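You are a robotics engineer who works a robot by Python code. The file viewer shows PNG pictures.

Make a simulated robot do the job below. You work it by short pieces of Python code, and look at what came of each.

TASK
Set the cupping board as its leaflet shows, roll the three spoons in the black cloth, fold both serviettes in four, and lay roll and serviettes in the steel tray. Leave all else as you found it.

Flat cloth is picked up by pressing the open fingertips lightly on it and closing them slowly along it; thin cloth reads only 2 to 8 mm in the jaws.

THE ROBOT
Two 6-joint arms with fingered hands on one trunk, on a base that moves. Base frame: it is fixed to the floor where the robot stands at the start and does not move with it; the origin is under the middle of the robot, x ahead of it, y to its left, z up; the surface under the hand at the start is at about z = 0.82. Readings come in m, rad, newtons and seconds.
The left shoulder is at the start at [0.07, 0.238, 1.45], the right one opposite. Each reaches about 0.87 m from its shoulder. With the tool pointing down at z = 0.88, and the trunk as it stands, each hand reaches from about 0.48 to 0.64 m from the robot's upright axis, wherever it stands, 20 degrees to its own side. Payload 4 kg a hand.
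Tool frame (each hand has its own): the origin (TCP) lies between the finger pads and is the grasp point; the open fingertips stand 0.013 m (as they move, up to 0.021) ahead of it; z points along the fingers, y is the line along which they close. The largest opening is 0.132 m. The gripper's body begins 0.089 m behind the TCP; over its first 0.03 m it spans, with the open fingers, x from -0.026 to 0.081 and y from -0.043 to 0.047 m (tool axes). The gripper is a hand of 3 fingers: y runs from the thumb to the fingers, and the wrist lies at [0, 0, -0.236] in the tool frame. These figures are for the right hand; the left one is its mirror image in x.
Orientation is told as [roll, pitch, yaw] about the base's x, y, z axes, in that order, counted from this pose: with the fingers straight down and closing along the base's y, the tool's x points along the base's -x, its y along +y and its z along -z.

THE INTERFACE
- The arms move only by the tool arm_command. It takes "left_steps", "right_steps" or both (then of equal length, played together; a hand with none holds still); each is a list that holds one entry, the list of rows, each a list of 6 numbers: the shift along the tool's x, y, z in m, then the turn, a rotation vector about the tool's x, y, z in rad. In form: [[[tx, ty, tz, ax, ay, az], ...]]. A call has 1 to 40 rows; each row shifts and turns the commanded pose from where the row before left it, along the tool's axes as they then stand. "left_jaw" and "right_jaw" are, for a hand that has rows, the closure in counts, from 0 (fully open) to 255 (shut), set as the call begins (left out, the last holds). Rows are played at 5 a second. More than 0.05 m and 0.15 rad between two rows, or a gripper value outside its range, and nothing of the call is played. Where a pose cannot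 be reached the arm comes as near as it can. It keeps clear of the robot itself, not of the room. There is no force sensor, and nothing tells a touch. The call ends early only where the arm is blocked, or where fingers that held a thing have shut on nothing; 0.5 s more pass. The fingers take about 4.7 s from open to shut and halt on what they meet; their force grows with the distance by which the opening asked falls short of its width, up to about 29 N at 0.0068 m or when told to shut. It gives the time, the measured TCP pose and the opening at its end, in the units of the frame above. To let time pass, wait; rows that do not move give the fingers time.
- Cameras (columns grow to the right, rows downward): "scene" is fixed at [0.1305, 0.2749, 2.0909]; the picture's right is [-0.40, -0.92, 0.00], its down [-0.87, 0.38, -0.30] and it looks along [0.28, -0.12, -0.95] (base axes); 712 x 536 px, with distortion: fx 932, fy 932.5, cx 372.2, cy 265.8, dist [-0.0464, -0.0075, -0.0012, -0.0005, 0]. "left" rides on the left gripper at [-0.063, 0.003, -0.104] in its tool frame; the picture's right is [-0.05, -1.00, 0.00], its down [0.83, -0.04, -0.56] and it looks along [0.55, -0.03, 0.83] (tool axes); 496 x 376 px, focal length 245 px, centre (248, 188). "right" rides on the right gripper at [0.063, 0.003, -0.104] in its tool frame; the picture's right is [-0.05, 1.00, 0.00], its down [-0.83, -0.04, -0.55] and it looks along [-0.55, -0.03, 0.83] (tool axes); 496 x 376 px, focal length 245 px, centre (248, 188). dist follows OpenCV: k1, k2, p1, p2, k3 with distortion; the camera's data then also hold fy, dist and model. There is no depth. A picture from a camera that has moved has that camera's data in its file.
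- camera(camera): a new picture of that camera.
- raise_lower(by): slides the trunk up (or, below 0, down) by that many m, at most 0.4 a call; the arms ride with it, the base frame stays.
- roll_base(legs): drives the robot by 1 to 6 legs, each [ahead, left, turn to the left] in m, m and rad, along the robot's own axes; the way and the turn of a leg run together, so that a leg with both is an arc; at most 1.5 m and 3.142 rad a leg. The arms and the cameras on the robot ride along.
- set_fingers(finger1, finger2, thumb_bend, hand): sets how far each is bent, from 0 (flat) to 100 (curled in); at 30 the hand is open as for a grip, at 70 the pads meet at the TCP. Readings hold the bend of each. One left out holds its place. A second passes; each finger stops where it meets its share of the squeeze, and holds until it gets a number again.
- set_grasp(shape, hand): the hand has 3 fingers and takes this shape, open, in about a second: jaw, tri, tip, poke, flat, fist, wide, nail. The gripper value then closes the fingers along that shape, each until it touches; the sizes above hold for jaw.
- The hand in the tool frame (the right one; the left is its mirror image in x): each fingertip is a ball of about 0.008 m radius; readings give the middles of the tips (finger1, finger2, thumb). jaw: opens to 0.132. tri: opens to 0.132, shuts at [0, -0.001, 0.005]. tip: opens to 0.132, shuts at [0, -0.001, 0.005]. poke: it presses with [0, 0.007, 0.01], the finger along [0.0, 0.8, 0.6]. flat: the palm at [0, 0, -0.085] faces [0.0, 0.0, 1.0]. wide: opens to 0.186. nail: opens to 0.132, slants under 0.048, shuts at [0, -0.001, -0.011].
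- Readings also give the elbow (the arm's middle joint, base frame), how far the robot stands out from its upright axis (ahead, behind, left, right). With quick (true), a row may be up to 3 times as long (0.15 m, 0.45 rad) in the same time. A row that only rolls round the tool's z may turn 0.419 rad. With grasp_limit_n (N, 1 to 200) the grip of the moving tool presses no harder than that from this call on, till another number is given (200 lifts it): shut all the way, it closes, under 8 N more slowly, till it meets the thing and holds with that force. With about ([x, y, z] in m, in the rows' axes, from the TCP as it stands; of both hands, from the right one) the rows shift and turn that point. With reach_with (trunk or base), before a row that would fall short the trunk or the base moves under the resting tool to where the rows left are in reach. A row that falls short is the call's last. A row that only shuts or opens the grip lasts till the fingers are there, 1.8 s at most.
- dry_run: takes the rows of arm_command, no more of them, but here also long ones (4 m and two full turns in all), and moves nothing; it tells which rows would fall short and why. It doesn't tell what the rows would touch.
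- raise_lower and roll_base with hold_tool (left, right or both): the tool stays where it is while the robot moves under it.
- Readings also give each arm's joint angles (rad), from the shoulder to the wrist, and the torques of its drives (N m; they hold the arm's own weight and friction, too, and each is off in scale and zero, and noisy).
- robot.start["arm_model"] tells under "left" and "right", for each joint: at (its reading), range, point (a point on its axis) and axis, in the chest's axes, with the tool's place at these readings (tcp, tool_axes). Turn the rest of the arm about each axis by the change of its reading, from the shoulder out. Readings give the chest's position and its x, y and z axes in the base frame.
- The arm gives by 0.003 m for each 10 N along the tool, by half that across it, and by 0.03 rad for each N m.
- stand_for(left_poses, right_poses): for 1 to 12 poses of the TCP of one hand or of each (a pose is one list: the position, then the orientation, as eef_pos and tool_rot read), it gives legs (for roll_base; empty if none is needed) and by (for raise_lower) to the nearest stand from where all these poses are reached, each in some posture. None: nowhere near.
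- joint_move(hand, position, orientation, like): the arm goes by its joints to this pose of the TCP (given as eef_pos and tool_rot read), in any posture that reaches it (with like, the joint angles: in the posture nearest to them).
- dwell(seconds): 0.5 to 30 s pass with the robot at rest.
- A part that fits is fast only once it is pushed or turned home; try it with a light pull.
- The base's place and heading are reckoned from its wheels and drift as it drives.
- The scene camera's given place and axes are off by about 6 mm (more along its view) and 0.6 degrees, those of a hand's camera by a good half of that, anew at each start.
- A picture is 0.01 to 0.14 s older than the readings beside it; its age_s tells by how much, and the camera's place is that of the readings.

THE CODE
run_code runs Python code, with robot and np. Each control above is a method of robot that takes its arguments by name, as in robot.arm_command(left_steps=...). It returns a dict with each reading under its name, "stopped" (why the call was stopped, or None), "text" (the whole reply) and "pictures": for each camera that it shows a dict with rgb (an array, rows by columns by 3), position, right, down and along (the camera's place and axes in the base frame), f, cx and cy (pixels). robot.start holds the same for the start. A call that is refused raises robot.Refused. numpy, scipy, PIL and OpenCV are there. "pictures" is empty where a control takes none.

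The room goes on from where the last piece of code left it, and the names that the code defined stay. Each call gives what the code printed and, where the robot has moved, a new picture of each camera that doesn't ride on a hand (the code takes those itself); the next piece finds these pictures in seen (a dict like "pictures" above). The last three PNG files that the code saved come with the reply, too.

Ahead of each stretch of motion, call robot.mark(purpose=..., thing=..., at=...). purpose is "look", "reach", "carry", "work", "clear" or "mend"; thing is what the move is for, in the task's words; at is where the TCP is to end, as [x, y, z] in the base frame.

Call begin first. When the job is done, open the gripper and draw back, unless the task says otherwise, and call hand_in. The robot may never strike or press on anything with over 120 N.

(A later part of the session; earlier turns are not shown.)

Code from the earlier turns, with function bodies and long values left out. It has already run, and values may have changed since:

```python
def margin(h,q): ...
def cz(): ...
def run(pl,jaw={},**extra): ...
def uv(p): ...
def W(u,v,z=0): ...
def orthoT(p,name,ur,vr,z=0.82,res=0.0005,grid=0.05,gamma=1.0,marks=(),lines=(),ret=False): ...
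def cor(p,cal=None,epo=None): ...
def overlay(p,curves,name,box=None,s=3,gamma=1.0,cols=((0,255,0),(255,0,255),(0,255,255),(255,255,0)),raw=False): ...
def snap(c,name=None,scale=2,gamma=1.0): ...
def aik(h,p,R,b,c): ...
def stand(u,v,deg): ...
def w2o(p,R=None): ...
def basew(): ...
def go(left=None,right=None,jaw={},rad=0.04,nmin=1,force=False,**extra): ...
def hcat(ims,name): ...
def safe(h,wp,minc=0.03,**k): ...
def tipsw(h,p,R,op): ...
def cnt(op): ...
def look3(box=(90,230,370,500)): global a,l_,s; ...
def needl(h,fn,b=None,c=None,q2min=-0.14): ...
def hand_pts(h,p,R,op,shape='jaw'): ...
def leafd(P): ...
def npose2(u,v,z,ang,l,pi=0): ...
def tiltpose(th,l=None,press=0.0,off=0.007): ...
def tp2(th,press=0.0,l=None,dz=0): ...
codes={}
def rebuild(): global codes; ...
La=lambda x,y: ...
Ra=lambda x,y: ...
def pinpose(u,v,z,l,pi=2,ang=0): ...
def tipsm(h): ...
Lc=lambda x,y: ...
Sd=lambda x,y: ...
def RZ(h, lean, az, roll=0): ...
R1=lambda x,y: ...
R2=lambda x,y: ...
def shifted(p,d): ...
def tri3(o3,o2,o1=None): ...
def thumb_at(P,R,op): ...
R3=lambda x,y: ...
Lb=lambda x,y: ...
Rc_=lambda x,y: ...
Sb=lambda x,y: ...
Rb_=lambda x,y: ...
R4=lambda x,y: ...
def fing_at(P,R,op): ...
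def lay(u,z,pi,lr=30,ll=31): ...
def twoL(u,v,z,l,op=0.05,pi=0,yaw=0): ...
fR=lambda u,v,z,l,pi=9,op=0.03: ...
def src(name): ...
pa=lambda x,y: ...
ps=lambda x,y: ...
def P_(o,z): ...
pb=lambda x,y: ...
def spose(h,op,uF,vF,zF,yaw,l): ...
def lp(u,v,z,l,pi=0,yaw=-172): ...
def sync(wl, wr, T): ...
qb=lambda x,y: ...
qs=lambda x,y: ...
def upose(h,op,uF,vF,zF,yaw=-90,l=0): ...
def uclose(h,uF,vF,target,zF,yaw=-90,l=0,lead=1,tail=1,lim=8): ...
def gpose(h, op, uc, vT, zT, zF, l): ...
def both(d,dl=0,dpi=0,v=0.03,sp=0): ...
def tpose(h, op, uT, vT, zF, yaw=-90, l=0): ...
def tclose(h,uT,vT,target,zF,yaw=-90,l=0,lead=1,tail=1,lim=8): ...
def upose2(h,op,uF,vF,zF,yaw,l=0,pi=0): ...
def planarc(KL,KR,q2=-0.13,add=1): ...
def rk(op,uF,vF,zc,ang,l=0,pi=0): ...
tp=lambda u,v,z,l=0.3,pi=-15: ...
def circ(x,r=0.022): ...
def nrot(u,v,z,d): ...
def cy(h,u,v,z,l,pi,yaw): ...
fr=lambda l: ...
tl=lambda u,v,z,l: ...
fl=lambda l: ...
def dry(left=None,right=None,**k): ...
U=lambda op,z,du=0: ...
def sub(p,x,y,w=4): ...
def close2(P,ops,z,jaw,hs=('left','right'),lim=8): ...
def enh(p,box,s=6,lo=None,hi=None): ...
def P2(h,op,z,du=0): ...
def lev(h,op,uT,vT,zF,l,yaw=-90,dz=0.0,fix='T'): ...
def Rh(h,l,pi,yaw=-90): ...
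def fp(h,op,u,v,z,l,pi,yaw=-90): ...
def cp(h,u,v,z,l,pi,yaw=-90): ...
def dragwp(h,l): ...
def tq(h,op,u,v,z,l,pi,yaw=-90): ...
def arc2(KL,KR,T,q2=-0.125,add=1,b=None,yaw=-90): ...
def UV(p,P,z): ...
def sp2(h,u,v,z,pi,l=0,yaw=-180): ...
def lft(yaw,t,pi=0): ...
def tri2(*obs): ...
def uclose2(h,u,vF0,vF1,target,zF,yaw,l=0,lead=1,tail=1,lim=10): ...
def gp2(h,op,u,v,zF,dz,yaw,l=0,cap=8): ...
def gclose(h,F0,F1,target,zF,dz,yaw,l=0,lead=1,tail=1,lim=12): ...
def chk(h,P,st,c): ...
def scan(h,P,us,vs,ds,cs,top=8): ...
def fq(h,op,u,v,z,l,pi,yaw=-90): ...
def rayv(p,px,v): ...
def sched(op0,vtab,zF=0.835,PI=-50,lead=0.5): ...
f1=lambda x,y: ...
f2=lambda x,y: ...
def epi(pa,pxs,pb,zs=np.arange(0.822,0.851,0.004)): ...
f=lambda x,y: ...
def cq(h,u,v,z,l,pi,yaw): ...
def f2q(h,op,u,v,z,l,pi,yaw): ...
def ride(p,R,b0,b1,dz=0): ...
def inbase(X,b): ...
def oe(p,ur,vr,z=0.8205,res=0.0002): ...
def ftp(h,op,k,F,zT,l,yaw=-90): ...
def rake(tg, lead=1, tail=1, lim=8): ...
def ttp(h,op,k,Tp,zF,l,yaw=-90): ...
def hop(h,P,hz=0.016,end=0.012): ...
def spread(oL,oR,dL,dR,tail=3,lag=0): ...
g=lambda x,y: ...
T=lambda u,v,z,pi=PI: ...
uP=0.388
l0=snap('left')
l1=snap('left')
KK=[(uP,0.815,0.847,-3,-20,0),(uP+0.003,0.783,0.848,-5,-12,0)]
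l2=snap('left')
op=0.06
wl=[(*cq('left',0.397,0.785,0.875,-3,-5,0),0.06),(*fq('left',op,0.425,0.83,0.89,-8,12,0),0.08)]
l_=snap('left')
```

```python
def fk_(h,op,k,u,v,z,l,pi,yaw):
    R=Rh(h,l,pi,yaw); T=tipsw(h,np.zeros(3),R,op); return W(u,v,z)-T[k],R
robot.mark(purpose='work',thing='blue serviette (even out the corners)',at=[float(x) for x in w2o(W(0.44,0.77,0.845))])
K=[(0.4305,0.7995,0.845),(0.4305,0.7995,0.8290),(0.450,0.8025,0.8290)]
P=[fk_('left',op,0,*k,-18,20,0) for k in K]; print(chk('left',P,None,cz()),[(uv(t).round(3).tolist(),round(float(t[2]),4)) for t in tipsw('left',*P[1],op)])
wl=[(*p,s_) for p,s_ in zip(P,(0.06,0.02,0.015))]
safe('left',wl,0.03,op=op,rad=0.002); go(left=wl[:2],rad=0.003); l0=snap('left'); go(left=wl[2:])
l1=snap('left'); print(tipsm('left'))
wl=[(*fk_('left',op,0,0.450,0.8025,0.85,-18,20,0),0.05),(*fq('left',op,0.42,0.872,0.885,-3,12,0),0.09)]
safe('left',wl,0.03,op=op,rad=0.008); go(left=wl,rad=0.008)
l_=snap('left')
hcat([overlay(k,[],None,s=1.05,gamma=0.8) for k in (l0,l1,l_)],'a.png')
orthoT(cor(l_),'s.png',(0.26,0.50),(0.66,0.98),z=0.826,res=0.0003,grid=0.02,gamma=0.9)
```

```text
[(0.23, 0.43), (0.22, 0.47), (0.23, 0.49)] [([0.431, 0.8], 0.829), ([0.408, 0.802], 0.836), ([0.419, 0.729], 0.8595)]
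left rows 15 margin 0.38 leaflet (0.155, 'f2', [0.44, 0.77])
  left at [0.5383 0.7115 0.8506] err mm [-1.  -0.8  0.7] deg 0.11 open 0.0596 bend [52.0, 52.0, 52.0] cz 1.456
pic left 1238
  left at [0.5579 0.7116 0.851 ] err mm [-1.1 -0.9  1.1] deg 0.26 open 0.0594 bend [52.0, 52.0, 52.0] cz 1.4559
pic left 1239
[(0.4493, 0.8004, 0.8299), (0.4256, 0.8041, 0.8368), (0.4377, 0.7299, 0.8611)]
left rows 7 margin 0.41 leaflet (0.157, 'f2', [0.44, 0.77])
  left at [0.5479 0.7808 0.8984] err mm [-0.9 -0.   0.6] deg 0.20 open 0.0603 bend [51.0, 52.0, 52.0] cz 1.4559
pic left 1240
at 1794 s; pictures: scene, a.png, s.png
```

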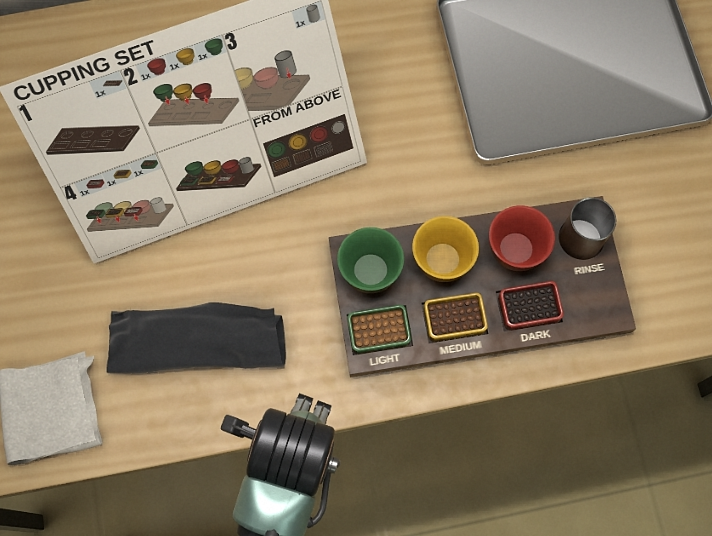

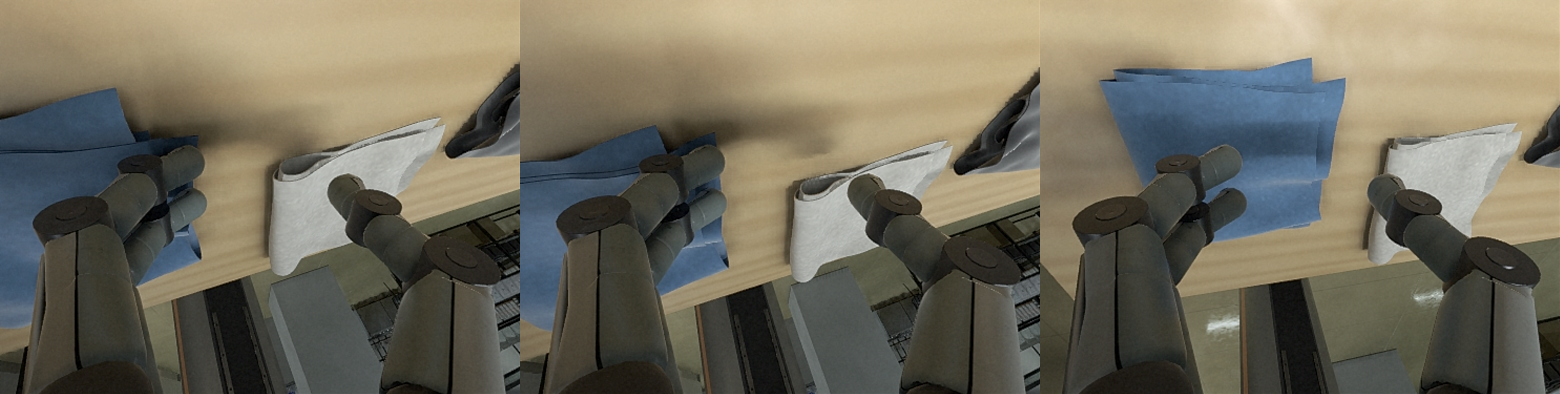

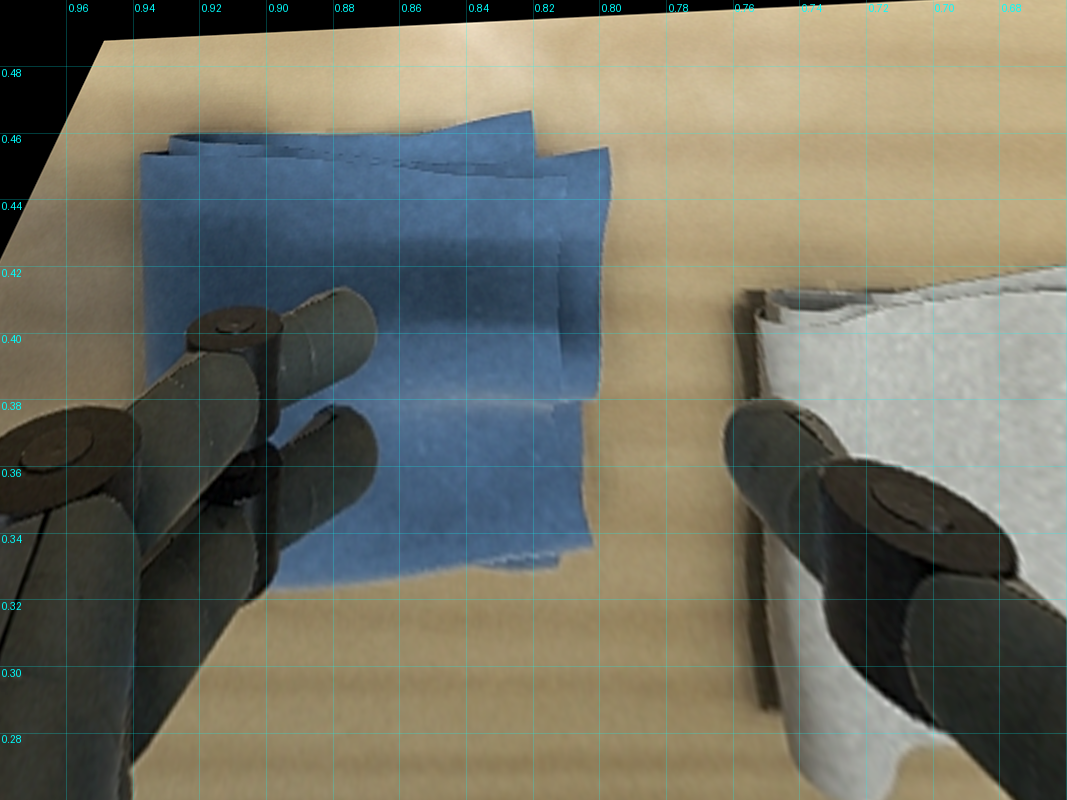

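```python
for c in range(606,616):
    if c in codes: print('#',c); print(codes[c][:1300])
s=snap('scene')
orthoT(cor(s),'s.png',(0.55,0.92),(-0.38,0.08),z=0.843,res=0.0004,grid=0.02,gamma=0.9)
overlay(s,[],'a.png',box=(420,0,712,180),s=4.5,gamma=0.9)
```

```text
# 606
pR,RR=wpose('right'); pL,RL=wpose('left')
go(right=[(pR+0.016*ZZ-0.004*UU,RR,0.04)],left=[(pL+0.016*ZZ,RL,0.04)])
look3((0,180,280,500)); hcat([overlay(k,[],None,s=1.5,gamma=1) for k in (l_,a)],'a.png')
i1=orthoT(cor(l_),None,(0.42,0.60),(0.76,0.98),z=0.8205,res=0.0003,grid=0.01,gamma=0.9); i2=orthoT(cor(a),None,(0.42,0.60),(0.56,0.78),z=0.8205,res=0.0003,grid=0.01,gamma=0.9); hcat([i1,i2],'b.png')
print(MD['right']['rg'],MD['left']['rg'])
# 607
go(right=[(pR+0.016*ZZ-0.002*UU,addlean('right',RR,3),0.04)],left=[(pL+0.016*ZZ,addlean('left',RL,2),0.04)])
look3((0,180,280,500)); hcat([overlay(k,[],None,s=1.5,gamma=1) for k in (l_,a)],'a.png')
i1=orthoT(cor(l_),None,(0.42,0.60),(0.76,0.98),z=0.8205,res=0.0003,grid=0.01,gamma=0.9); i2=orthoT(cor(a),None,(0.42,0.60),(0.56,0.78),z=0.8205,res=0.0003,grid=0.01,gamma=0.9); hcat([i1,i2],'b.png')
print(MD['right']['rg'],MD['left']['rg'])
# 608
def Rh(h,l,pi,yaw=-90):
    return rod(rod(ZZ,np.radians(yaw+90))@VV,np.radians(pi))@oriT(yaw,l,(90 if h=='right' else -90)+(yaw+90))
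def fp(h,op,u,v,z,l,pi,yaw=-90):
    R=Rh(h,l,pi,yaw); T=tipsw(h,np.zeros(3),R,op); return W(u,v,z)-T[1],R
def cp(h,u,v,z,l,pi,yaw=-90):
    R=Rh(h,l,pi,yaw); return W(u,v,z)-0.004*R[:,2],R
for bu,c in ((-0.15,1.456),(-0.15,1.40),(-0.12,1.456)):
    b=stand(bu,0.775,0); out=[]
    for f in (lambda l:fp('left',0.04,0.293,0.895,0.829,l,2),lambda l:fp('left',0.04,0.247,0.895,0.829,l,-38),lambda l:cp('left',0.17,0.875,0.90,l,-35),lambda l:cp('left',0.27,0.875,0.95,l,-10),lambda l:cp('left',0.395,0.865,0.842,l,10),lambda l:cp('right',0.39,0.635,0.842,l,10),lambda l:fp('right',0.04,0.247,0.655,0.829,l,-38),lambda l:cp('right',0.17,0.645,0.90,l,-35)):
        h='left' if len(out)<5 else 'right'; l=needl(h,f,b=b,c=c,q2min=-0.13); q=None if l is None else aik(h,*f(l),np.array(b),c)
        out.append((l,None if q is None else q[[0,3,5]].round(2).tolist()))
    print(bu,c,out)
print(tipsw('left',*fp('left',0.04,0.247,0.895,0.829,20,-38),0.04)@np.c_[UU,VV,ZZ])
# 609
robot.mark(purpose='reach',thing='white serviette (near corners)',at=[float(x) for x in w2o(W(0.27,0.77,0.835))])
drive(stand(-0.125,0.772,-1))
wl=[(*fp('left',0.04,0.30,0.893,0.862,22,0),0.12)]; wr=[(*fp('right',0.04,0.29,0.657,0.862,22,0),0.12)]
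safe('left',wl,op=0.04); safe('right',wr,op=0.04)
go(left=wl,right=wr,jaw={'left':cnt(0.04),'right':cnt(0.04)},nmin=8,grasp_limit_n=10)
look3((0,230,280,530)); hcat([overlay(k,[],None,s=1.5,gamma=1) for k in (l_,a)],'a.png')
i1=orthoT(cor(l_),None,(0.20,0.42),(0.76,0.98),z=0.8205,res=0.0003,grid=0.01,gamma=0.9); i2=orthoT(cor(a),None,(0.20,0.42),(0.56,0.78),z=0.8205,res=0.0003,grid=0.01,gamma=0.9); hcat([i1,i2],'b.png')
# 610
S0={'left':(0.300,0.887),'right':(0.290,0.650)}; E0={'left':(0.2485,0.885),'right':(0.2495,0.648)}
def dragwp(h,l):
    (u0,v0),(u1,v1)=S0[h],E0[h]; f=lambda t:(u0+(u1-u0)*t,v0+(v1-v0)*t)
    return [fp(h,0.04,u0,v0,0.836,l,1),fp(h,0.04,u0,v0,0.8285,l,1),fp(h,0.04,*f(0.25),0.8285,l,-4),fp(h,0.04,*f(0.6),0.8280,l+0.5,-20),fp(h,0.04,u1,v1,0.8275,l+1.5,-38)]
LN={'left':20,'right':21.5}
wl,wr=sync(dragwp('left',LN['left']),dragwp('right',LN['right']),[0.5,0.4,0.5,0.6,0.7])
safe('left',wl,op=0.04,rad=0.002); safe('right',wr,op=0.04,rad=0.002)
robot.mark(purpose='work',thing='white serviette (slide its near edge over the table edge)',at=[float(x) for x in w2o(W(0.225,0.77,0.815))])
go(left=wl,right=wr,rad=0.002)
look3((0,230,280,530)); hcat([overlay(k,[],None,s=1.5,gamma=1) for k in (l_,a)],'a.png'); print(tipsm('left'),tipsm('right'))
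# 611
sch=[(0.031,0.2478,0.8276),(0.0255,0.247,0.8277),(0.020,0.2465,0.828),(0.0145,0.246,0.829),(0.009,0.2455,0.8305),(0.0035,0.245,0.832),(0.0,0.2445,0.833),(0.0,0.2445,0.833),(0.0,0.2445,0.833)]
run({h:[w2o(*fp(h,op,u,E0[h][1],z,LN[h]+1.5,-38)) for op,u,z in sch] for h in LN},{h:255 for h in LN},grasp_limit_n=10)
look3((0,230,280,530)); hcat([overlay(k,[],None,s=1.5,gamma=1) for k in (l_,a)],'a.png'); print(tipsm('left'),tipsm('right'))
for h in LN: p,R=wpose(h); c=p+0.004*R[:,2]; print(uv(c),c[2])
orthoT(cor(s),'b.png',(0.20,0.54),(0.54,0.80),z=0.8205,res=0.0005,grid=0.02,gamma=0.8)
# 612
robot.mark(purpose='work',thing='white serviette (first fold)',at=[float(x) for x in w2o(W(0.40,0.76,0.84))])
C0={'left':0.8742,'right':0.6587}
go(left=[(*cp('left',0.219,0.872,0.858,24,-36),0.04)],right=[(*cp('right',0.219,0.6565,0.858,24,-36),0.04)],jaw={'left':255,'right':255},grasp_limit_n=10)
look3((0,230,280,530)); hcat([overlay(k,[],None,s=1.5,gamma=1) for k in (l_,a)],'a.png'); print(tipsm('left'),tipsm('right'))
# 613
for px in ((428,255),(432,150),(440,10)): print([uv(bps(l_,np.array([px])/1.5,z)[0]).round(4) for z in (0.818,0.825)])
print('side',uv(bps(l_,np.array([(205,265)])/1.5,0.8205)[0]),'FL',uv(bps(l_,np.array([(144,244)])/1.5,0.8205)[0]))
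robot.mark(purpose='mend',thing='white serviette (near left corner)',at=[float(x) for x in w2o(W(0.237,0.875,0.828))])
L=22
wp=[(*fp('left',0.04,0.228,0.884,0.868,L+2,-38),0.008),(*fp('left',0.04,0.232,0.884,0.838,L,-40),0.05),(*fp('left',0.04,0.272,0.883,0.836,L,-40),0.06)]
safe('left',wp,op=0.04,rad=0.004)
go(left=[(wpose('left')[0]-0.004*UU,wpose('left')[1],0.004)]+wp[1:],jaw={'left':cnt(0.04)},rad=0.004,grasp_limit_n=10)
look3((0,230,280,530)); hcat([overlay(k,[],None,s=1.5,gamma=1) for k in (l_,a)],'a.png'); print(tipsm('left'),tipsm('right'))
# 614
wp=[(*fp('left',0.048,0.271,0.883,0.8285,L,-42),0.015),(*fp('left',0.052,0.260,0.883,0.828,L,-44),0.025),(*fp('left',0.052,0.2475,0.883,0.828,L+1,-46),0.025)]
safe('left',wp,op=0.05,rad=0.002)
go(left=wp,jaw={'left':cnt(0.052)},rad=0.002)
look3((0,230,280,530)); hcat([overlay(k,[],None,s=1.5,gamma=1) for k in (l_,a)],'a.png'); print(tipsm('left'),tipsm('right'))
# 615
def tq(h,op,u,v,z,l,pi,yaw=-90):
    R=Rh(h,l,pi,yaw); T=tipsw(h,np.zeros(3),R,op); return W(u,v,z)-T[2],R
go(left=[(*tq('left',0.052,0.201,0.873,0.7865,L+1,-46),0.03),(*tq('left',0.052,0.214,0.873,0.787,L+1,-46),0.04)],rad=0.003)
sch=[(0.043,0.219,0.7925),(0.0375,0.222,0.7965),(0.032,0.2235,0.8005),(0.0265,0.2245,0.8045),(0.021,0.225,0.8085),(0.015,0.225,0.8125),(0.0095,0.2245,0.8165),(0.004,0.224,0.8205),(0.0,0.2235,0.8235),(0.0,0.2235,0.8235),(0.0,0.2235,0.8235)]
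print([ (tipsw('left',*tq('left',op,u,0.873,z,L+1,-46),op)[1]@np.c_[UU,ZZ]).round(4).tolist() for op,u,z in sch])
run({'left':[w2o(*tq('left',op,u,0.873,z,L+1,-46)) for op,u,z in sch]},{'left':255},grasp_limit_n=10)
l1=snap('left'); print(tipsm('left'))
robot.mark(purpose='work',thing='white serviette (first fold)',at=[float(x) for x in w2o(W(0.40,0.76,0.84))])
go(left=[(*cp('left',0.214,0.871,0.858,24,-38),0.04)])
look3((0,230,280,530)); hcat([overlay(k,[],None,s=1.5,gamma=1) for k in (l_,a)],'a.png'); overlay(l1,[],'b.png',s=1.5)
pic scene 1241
at 1794 s; pictures: s.png, a.png
```

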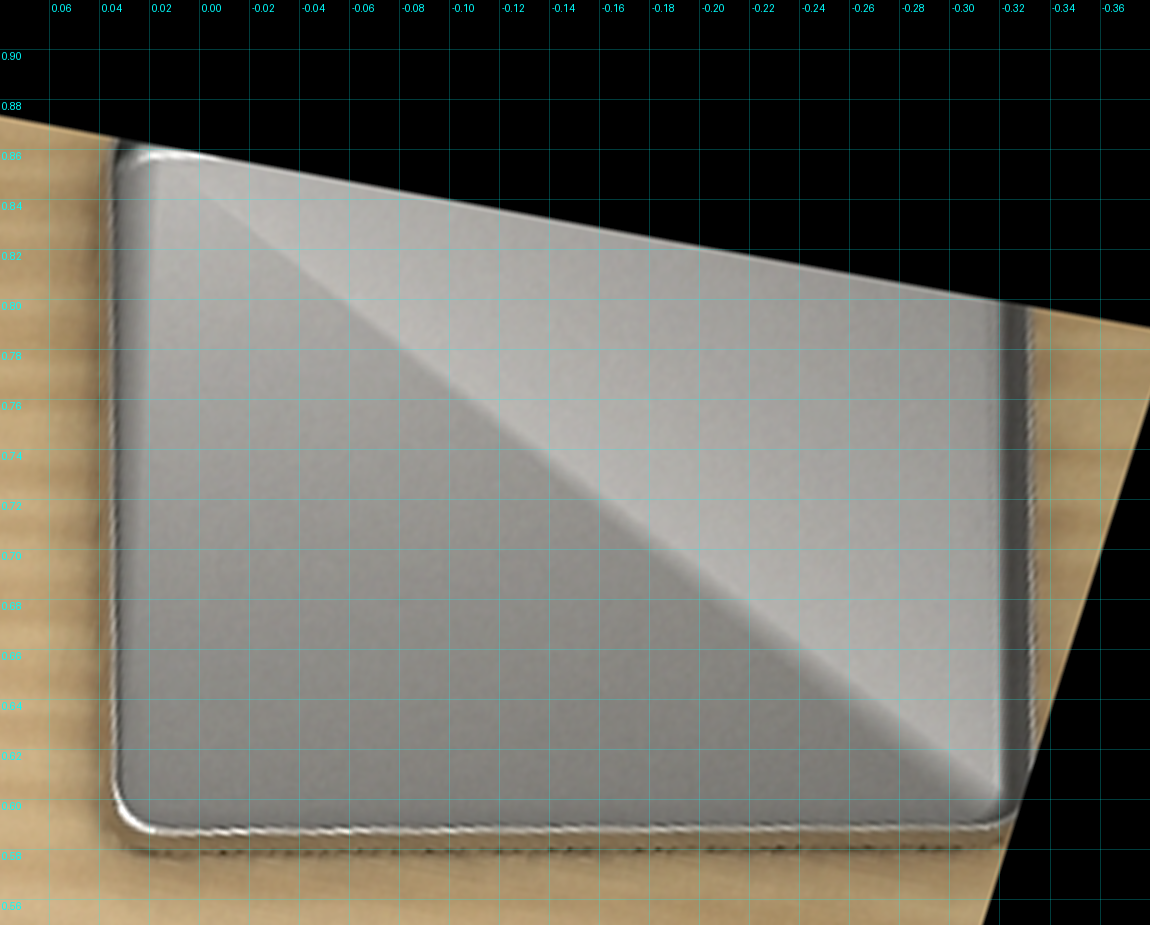

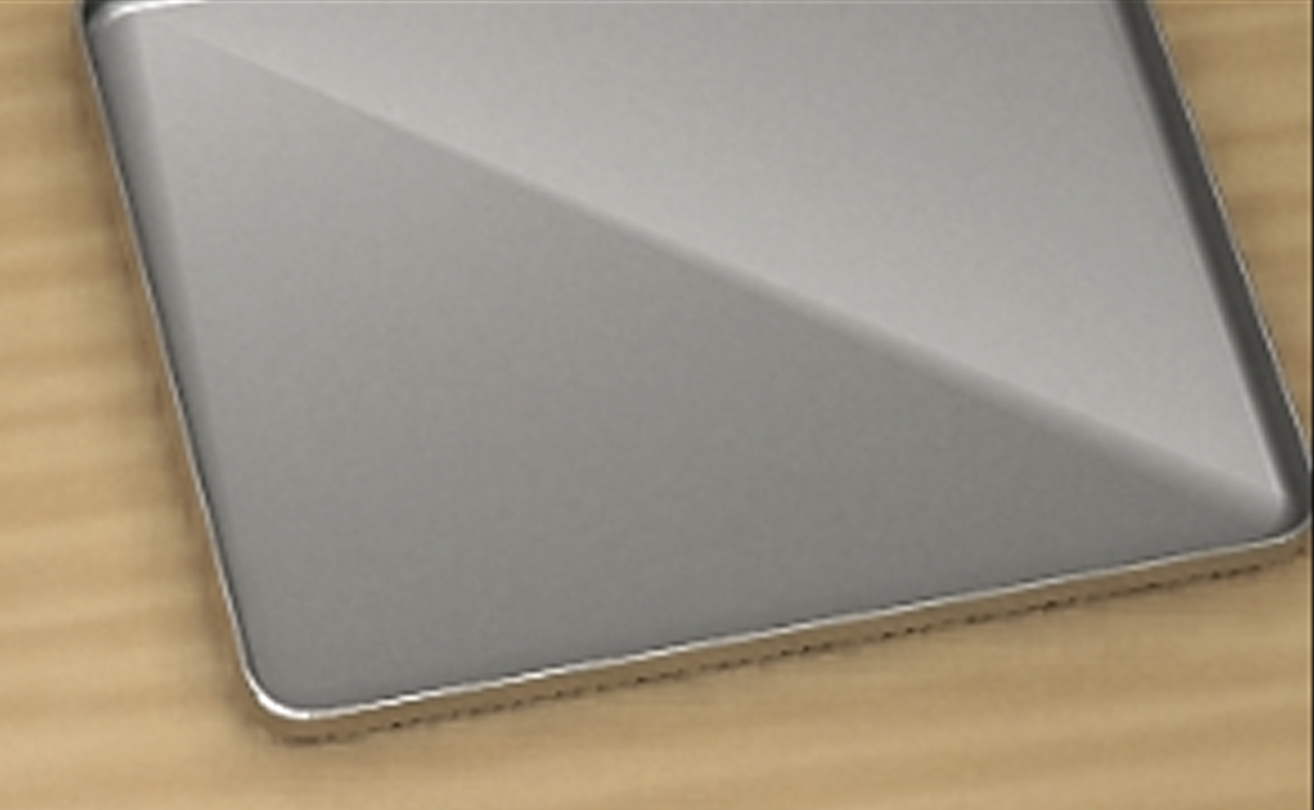

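```python
vB,vW=0.865,0.683
for bu in (-0.15,-0.2,-0.25):
  for d,l in ((0,20),(20,0),(25,0),(30,0),(20,8)):
    st=(bu,0.775,0); o=[]
    for h,v,y in (('left',vB,-90-d),('right',vW,-90+d)):
        P=[tq(h,0.06,0.20,v,0.785,l,-48,y),tq(h,0.0,0.23,v,0.832,l,-48,y),cq(h,0.23,v,0.99,l,-50,y)]
        o.append(chk(h,P,st,cz()))
    print(bu,d,l,o[0])
print('press',[(bu,needl('left',lambda l:fq('left',0.06,0.37,vB,0.83,l,10,-90),b=stand(bu,0.775,0)),needl('left',lambda l:fq('left',0.06,0.26,vB,0.83,l,10,-90),b=stand(bu,0.775,0))) for bu in (-0.15,-0.2,-0.25)])
for bu in (0.15,0.2,0.24):
  for c_ in (1.456,1.40):
    for d,l in ((25,0),(30,0),(20,8)):
        st=(bu,-0.15,0); y=-90-d
        P=[cq('left',0.80,-0.065,0.96,l,-50,y),cq('left',0.79,-0.065,0.90,l,-50,y),cq('left',0.745,-0.065,0.845,l,-45,y),cq('left',0.70,-0.065,0.85,l,-35,y)]
        print(bu,c_,d,l,chk('left',P,st,c_))
```

```text
-0.15 0 20 [(-0.17, 0.69), (-0.19, 0.67), (-0.39, 0.36)]
-0.15 20 0 [(-0.26, 0.68), (-0.26, 0.66), (-0.53, 0.35)]
-0.15 25 0 [(-0.22, 0.69), (-0.22, 0.67), (-0.43, 0.34)]
-0.15 30 0 [(-0.19, 0.7), (-0.18, 0.69), (-0.34, 0.34)]
-0.15 20 8 [(-0.17, 0.71), (-0.17, 0.69), (-0.33, 0.35)]
-0.2 0 20 [(-0.16, 0.83), (-0.17, 0.81), (-0.34, 0.45)]
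-0.2 20 0 [(-0.24, 0.81), (-0.24, 0.8), (-0.46, 0.43)]
-0.2 25 0 [(-0.21, 0.82), (-0.2, 0.81), (-0.37, 0.43)]
-0.2 30 0 [(-0.18, 0.84), (-0.17, 0.83), (-0.29, 0.44)]
-0.2 20 8 [(-0.16, 0.85), (-0.15, 0.84), (-0.28, 0.44)]
-0.25 0 20 [(-0.15, 0.97), (-0.16, 0.96), (-0.29, 0.55)]
-0.25 20 0 [(-0.22, 0.96), (-0.22, 0.95), (-0.39, 0.54)]
-0.25 25 0 [(-0.19, 0.97), (-0.18, 0.96), (-0.32, 0.54)]
-0.25 30 0 [(-0.16, 0.99), (-0.15, 0.98), (-0.25, 0.55)]
-0.25 20 8 [(-0.15, 0.99), (-0.14, 0.98), (-0.24, 0.55)]
press [(-0.15, 17.5, 22.5), (-0.2, None, 20.5), (-0.25, None, 18.0)]
0.15 1.456 25 0 [(-0.17, 1.2), (-0.15, 1.06), (-0.16, 1.0), (-0.21, 1.22)]
0.15 1.456 30 0 [(-0.14, 1.21), (-0.12, 1.04), (-0.13, 0.98), (-0.19, 1.19)]
0.15 1.456 20 8 [(-0.13, 1.22), (-0.12, 1.03), (-0.12, 0.97), (-0.17, 1.18)]
0.15 1.4 25 0 [(-0.2, 1.02), (-0.18, 1.18), (-0.19, 1.2), (-0.25, 1.03)]
0.15 1.4 30 0 [(-0.16, 1.04), (-0.14, 1.2), (-0.16, 1.22), (-0.22, 1.0)]
0.15 1.4 20 8 [(-0.15, 1.04), (-0.14, 1.2), (-0.15, 1.23), (-0.2, 0.99)]
0.2 1.456 25 0 [(-0.2, 1.0), (-0.18, 1.2), (-0.18, 1.15), (-0.24, 1.06)]
0.2 1.456 30 0 [(-0.16, 1.02), (-0.14, 1.22), (-0.15, 1.17), (-0.21, 1.08)]
0.2 1.456 20 8 [(-0.16, 1.02), (-0.14, 1.22), (-0.14, 1.18), (-0.19, 1.09)]
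0.2 1.4 25 0 [(-0.24, 0.83), (-0.21, 0.98), (-0.22, 1.02), (-0.29, 0.87)]
0.2 1.4 30 0 [(-0.19, 0.84), (-0.17, 1.0), (-0.18, 1.03), (-0.26, 0.87)]
0.2 1.4 20 8 [(-0.18, 0.85), (-0.16, 1.0), (-0.17, 1.04), (-0.23, 0.88)]
0.24 1.456 25 0 [(-0.23, 0.87), (-0.19, 1.06), (-0.2, 1.02), (-0.27, 0.94)]
0.24 1.456 30 0 [(-0.18, 0.88), (-0.16, 1.07), (-0.16, 1.04), (-0.24, 0.95)]
0.24 1.456 20 8 [(-0.18, 0.88), (-0.15, 1.08), (-0.15, 1.05), (-0.21, 0.96)]
0.24 1.4 25 0 [(-0.28, 0.69), (-0.24, 0.85), (-0.24, 0.9), (-0.33, 0.75)]
0.24 1.4 30 0 [(-0.22, 0.71), (-0.19, 0.86), (-0.2, 0.91), (-0.29, 0.76)]
0.24 1.4 20 8 [(-0.21, 0.71), (-0.18, 0.86), (-0.19, 0.92), (-0.26, 0.77)]
at 1794 s; pictures: none, as the robot has not moved
```

```python
op=0.06; uP=0.390
robot.mark(purpose='work',thing='blue serviette (closed fold over the table end)',at=[float(x) for x in w2o(fq('left',op,uP,1.005,0.83,0,12,0)[0])])
wl=[(*fq('left',op,uP,0.878,0.85,0,14,0),0.06),(*fq('left',op,uP,0.878,0.838,0,14,0),0.04),(*fq('left',op,uP,0.878,0.8298,0,14,0),0.018)]
go(left=wl,rad=0.005); print(tipsm('left'))
go(left=[(*fq('left',op,uP,1.012,0.8298,0,14,0),0.06)])
l1=snap('left'); print(tipsm('left'))
robot.mark(purpose='reach',thing='blue serviette',at=[float(x) for x in w2o(W(uP,1.045,0.84))])
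wl=[(*fq('left',op,uP,1.013,0.855,0,16,0),0.05),(*fq('left',op,uP,1.07,0.875,3,32,0),0.1),(*fq('left',op,uP,1.105,0.84,5,44,0),0.1)]
safe('left',wl,0.05,op=0.06,rad=0.02); go(left=wl,rad=0.02)
l_=snap('left'); print(tipsm('left'))
hcat([overlay(k,[],None,s=1.55,gamma=0.8) for k in (l1,l_)],'a.png')
orthoT(cor(l_),'s.png',(0.28,0.50),(0.86,1.12),z=0.826,res=0.0003,grid=0.02,gamma=0.9)
```

```text
left at [0.5188 0.7913 0.845 ] err mm [-1.  -0.2  1.2] deg 0.33 open 0.0601 bend [52.0, 52.0, 52.0] cz 1.456
[(0.4011, 0.8777, 0.8312), (0.3765, 0.8776, 0.8305), (0.3889, 0.8023, 0.8507)]
  left at [0.5383 0.9231 0.8451] err mm [-0.6 -1.1  1.3] deg 0.23 open 0.0603 bend [52.0, 52.0, 52.0] cz 1.4559
pic left 1242
[(0.4016, 1.0109, 0.8313), (0.377, 1.0109, 0.8306), (0.3893, 0.9355, 0.8508)]
left rows 9 margin 0.47 leaflet (0.354, 'f2', [0.39, 0.977])
  left at [0.5537 1.0275 0.87  ] err mm [ 0.2 -0.4  0. ] deg 0.35 open 0.0605 bend [51.0, 52.0, 51.0] cz 1.4559
pic left 1243
[(0.4019, 1.1063, 0.8398), (0.378, 1.1034, 0.8387), (0.3899, 1.0494, 0.8951)]
at 1801 s; pictures: scene, a.png, s.png
```

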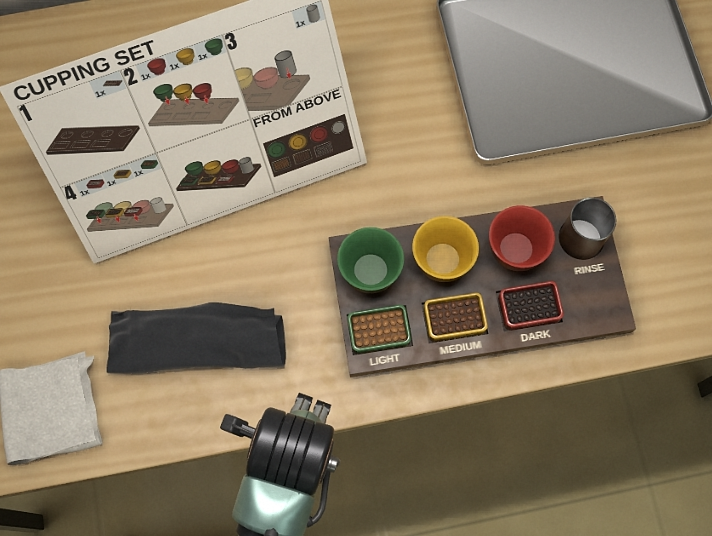

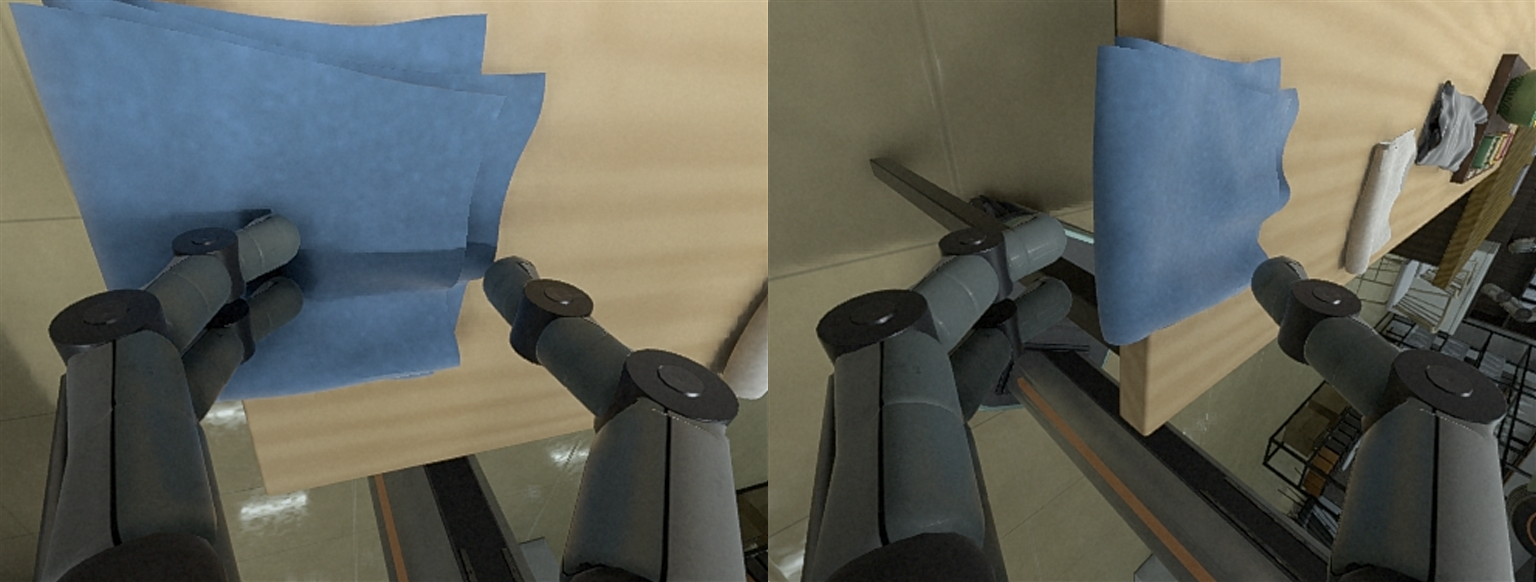

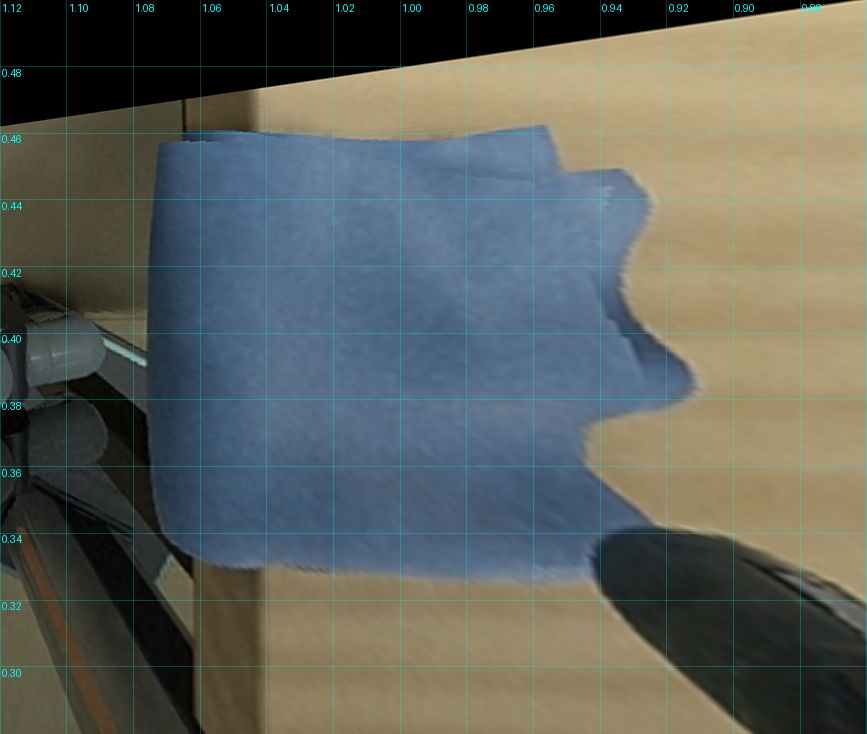

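```python
op=0.072; PI=48; LL=5
wl=[(*fq('left',op,uP,1.095,0.795,LL,PI-1,0),0.07),(*fq('left',op,uP,1.078,0.777,LL,PI,0),0.05),(*fq('left',op,uP,1.040,0.777,LL,PI,0),0.04)]
safe('left',wl,0.05,op=op,rad=0.008); go(left=wl,rad=0.008,jaw={'left':cnt(op)})
l0=snap('left'); print(tipsm('left'))
sch=[]; k=1
while True:
    o=max(0,op-0.0056*(k+0.5)); z=0.843-(o+0.017)*np.sin(np.radians(PI))
    sch.append((o,float(np.interp(z,[0.778,0.786,0.797,0.81,0.822,0.832],[1.040,1.0455,1.049,1.051,1.050,1.048])),z)); k+=1
    if o==0: break
print(np.round(sch,4).tolist())
run({'left':[w2o(*fq('left',o,uP,v,z,LL,PI,0)) for o,v,z in sch[:9]]},{'left':cnt(0.023)},grasp_limit_n=12)
l1=snap('left'); print(tipsm('left'))
hcat([overlay(k,[],None,s=1.55,gamma=0.8) for k in (l0,l1)],'a.png')
```

```text
left rows 11 margin 0.50 leaflet (0.397, 'f2', [0.39, 1.014])
  left at [0.543  0.9611 0.8131] err mm [-0.9 -0.7  0.1] deg 0.04 open 0.0711 bend [48.0, 48.0, 48.0] cz 1.4559
pic left 1244
[(0.4017, 1.0389, 0.7777), (0.3771, 1.0385, 0.7766), (0.3891, 0.9808, 0.8453)]
[[0.0636, 1.0435, 0.7831], [0.058, 1.0459, 0.7873], [0.0524, 1.0472, 0.7914], [0.0468, 1.0486, 0.7956], [0.0412, 1.0494, 0.7997], [0.0356, 1.0501, 0.8039], [0.03, 1.0507, 0.8081], [0.0244, 1.0508, 0.8122], [0.0188, 1.0505, 0.8164], [0.0132, 1.0501, 0.8206], [0.0076, 1.0495, 0.8247], [0.002, 1.0486, 0.8289], [0.0, 1.0483, 0.8304]]
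  left at [0.5476 0.9891 0.833 ] err mm [-0.4 -0.6  0.3] deg 0.04 open 0.022 bend [63.0, 63.0, 63.0] cz 1.4559
pic left 1245
[(0.402, 1.0514, 0.8166), (0.3778, 1.0506, 0.8149), (0.3901, 1.0255, 0.8451)]
at 1806 s; pictures: scene, a.png
```

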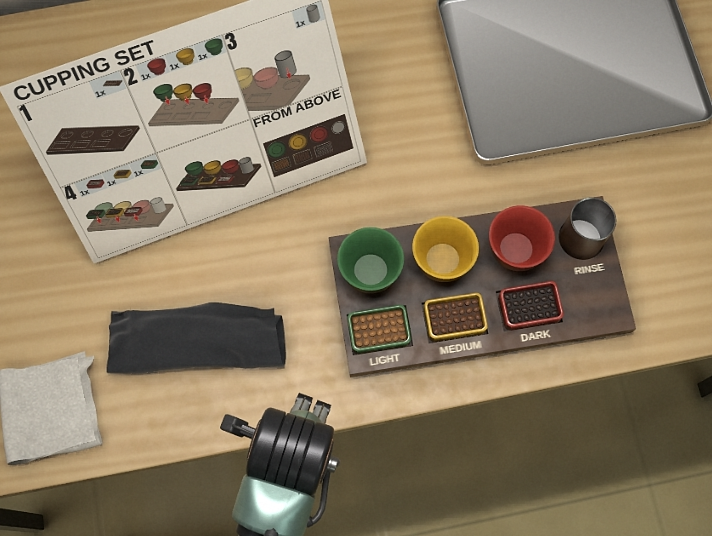

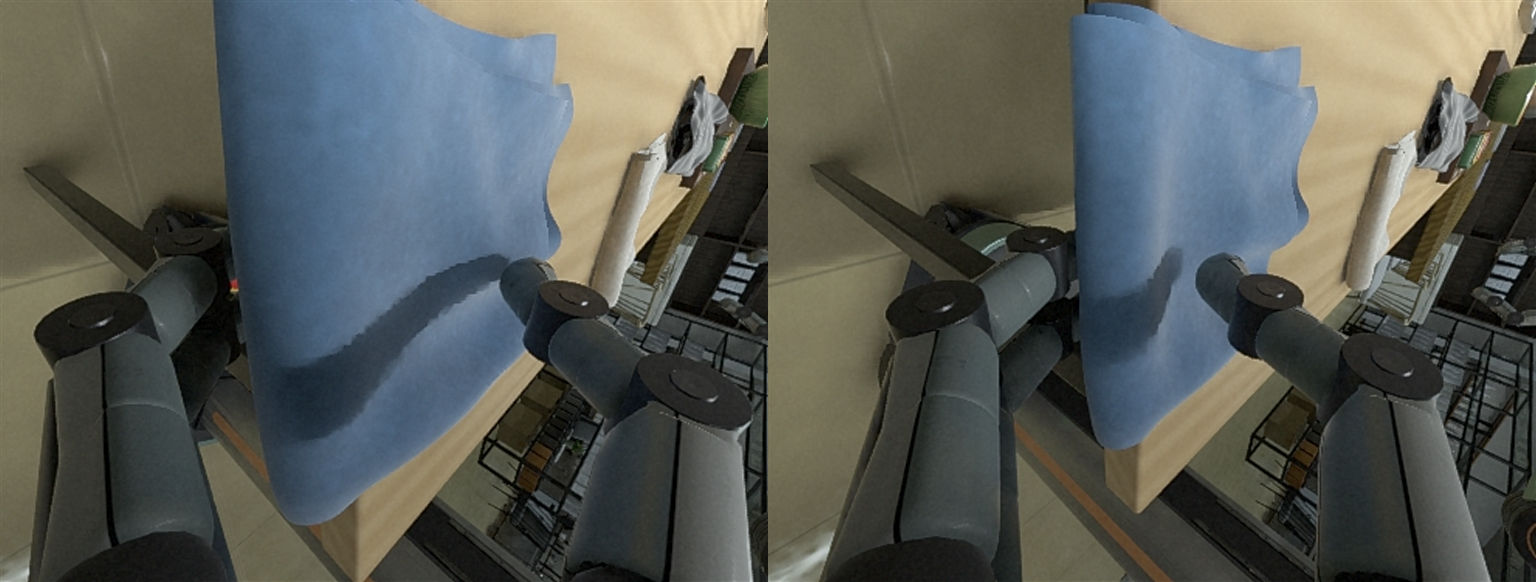

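```python
run({'left':[w2o(*fq('left',o,uP,v,z,LL,PI,0)) for o,v,z in sch[9:]+[sch[-1]]*2]},{'left':255},grasp_limit_n=10)
l0=snap('left'); print(tipsm('left'))
robot.mark(purpose='carry',thing='blue serviette',at=[float(x) for x in w2o(W(0.75,-0.065,0.845))])
wl=[(*cq('left',uP,1.035,0.875,3,42,0),0.06),(*cq('left',uP,1.005,0.93,0,28,0),0.08),(*cq('left',uP,0.99,0.985,0,12,-15),0.08)]
safe('left',wl,0.03,op=0,rad=0.02); go(left=wl,rad=0.02)
l1=snap('left'); print(tipsm('left'))
hcat([overlay(k,[],None,s=1.55,gamma=0.8) for k in (l0,l1)],'a.png')
```

```text
left at [0.548  0.9931 0.8392] err mm [-0.6 -0.7 -0.4] deg 0.04 open 0.0 bend [70.0, 70.0, 70.0] cz 1.4559
pic left 1246
[(0.402, 1.0457, 0.8316), (0.3779, 1.0442, 0.8292), (0.3909, 1.0359, 0.8426)]
Traceback (most recent call last):
  File "code780", line 5, in <module>
    safe('left',wl,0.03,op=0,rad=0.02); go(left=wl,rad=0.02)
    ~~~~^^^^^^^^^^^^^^^^^^^^^^^^^^^^^^
  File "code90", line 19, in safe
    q=aik(h,p,R,b,c); assert q is not None,('unreachable',uv(p),p[2])
                             ^^^^^^^^^^^^^
AssertionError: ('unreachable', array([0.3902, 0.9965]), np.float64(0.9703394906275278))
at 1808 s; pictures: scene
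```

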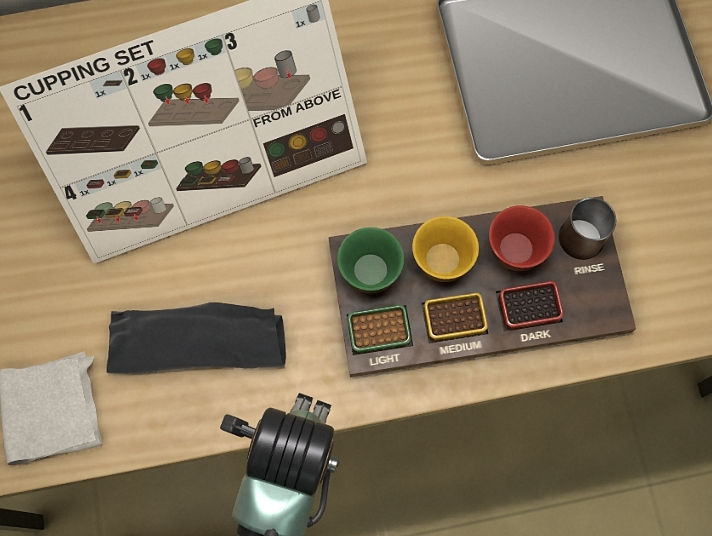

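```python
for k in [(uP,1.035,0.875,3,42,0),(uP,1.005,0.93,10,30,-5),(uP,0.985,0.975,22,20,-20),(uP,0.93,1.0,25,-5,-70),(uP,0.90,1.02,20,-18,-90),(0.42,0.79,1.05,5,-35,-118),(0.42,0.79,1.05,5,-45,-118)]:
    q=aik('left',*cq('left',*k),basew(),cz()); print(k,None if q is None else (q.round(2).tolist(),round(float(margin('left',q).min()),2)))
overlay(l0,[],'a.png',s=2.4,gamma=0.8)
```

```text
(0.39, 1.035, 0.875, 3, 42, 0) ([-0.52, 0.91, 0.0, 1.2, 2.08, -0.96, 1.08], 0.63)
(0.39, 1.005, 0.93, 10, 30, -5) ([-0.96, 1.35, 0.0, 1.73, 2.17, -0.35, 1.35], 0.2)
(0.39, 0.985, 0.975, 22, 20, -20) None
(0.39, 0.93, 1.0, 25, -5, -70) None
(0.39, 0.9, 1.02, 20, -18, -90) None
(0.42, 0.79, 1.05, 5, -35, -118) ([-0.37, 0.37, 0.0, 2.33, 0.3, -1.3, 0.23], 0.19)
(0.42, 0.79, 1.05, 5, -45, -118) ([-0.51, 0.37, 0.0, 2.33, 0.22, -1.0, 0.24], 0.18)
at 1808 s; pictures: a.png
```

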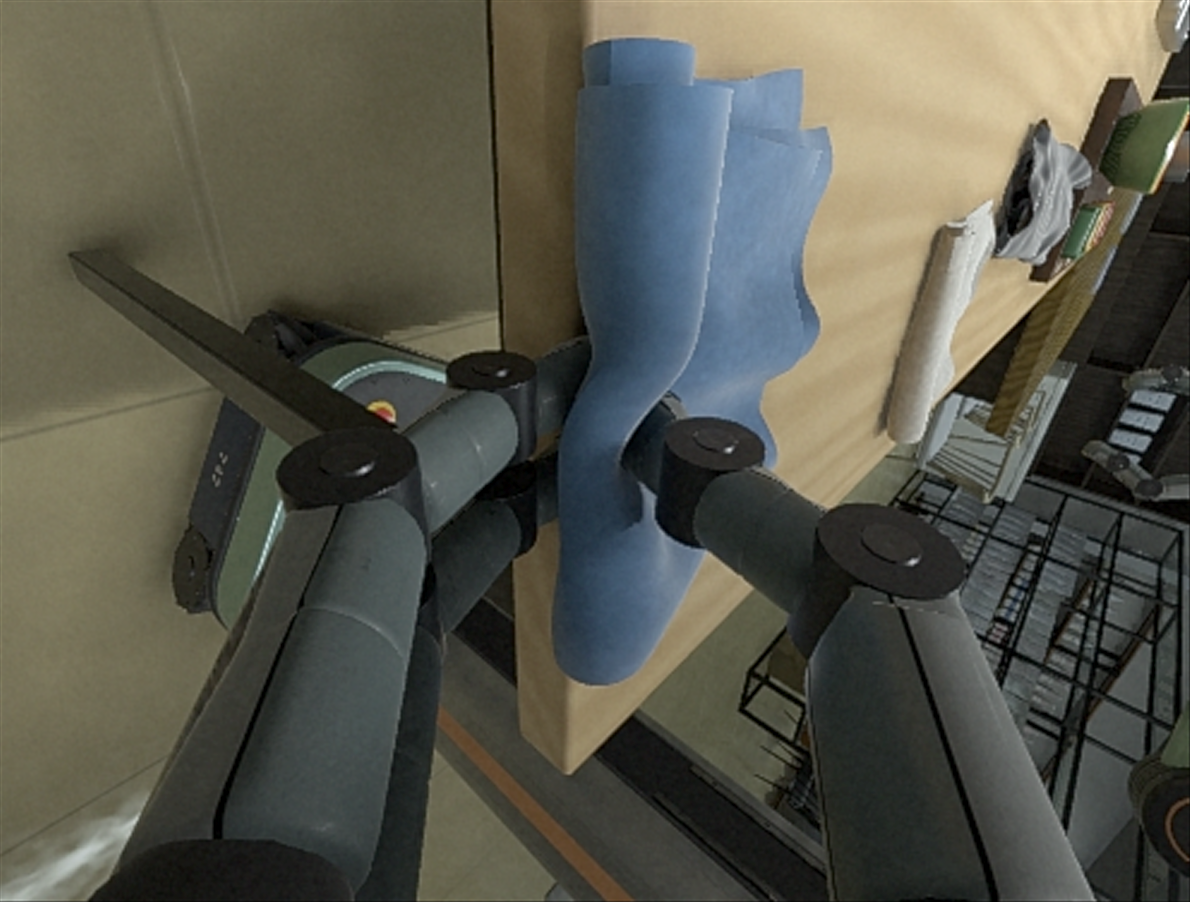

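```python
KK=[(uP,1.03,0.875,3,42,0),(0.395,0.99,0.925,0,27,-5),(0.41,0.93,0.975,-5,8,-35),(0.43,0.855,1.0,-3,-14,-80),(0.44,0.77,1.025,3,-35,-118)]
print(chk('left',[cq('left',*k) for k in KK],None,cz()))
wl=[(*cq('left',*k),v) for k,v in zip(KK,(0.06,0.08,0.1,0.1,0.1))]
safe('left',wl,0.03,op=0,rad=0.03); go(left=wl,rad=0.03)
look3((0,230,280,520)); print(tipsm('left'))
```

```text
[(0.9, 0.63), (1.12, 0.53), (0.73, 0.3), (0.21, 0.2), (0.18, 0.31)]
left rows 27 margin 0.15 leaflet (0.216, 'f1', [0.438, 0.771])
  left at [0.5555 0.713  1.0288] err mm [-1.4 -1.6  0. ] deg 0.37 open 0.0 bend [70.0, 70.0, 70.0] cz 1.4559
pic right 1247
pic left 1248
pic scene 1249
[(0.4376, 0.7548, 1.0273), (0.4504, 0.7755, 1.0264), (0.4345, 0.7707, 1.0198)]
at 1814 s; pictures: scene, a.png, s.png
```

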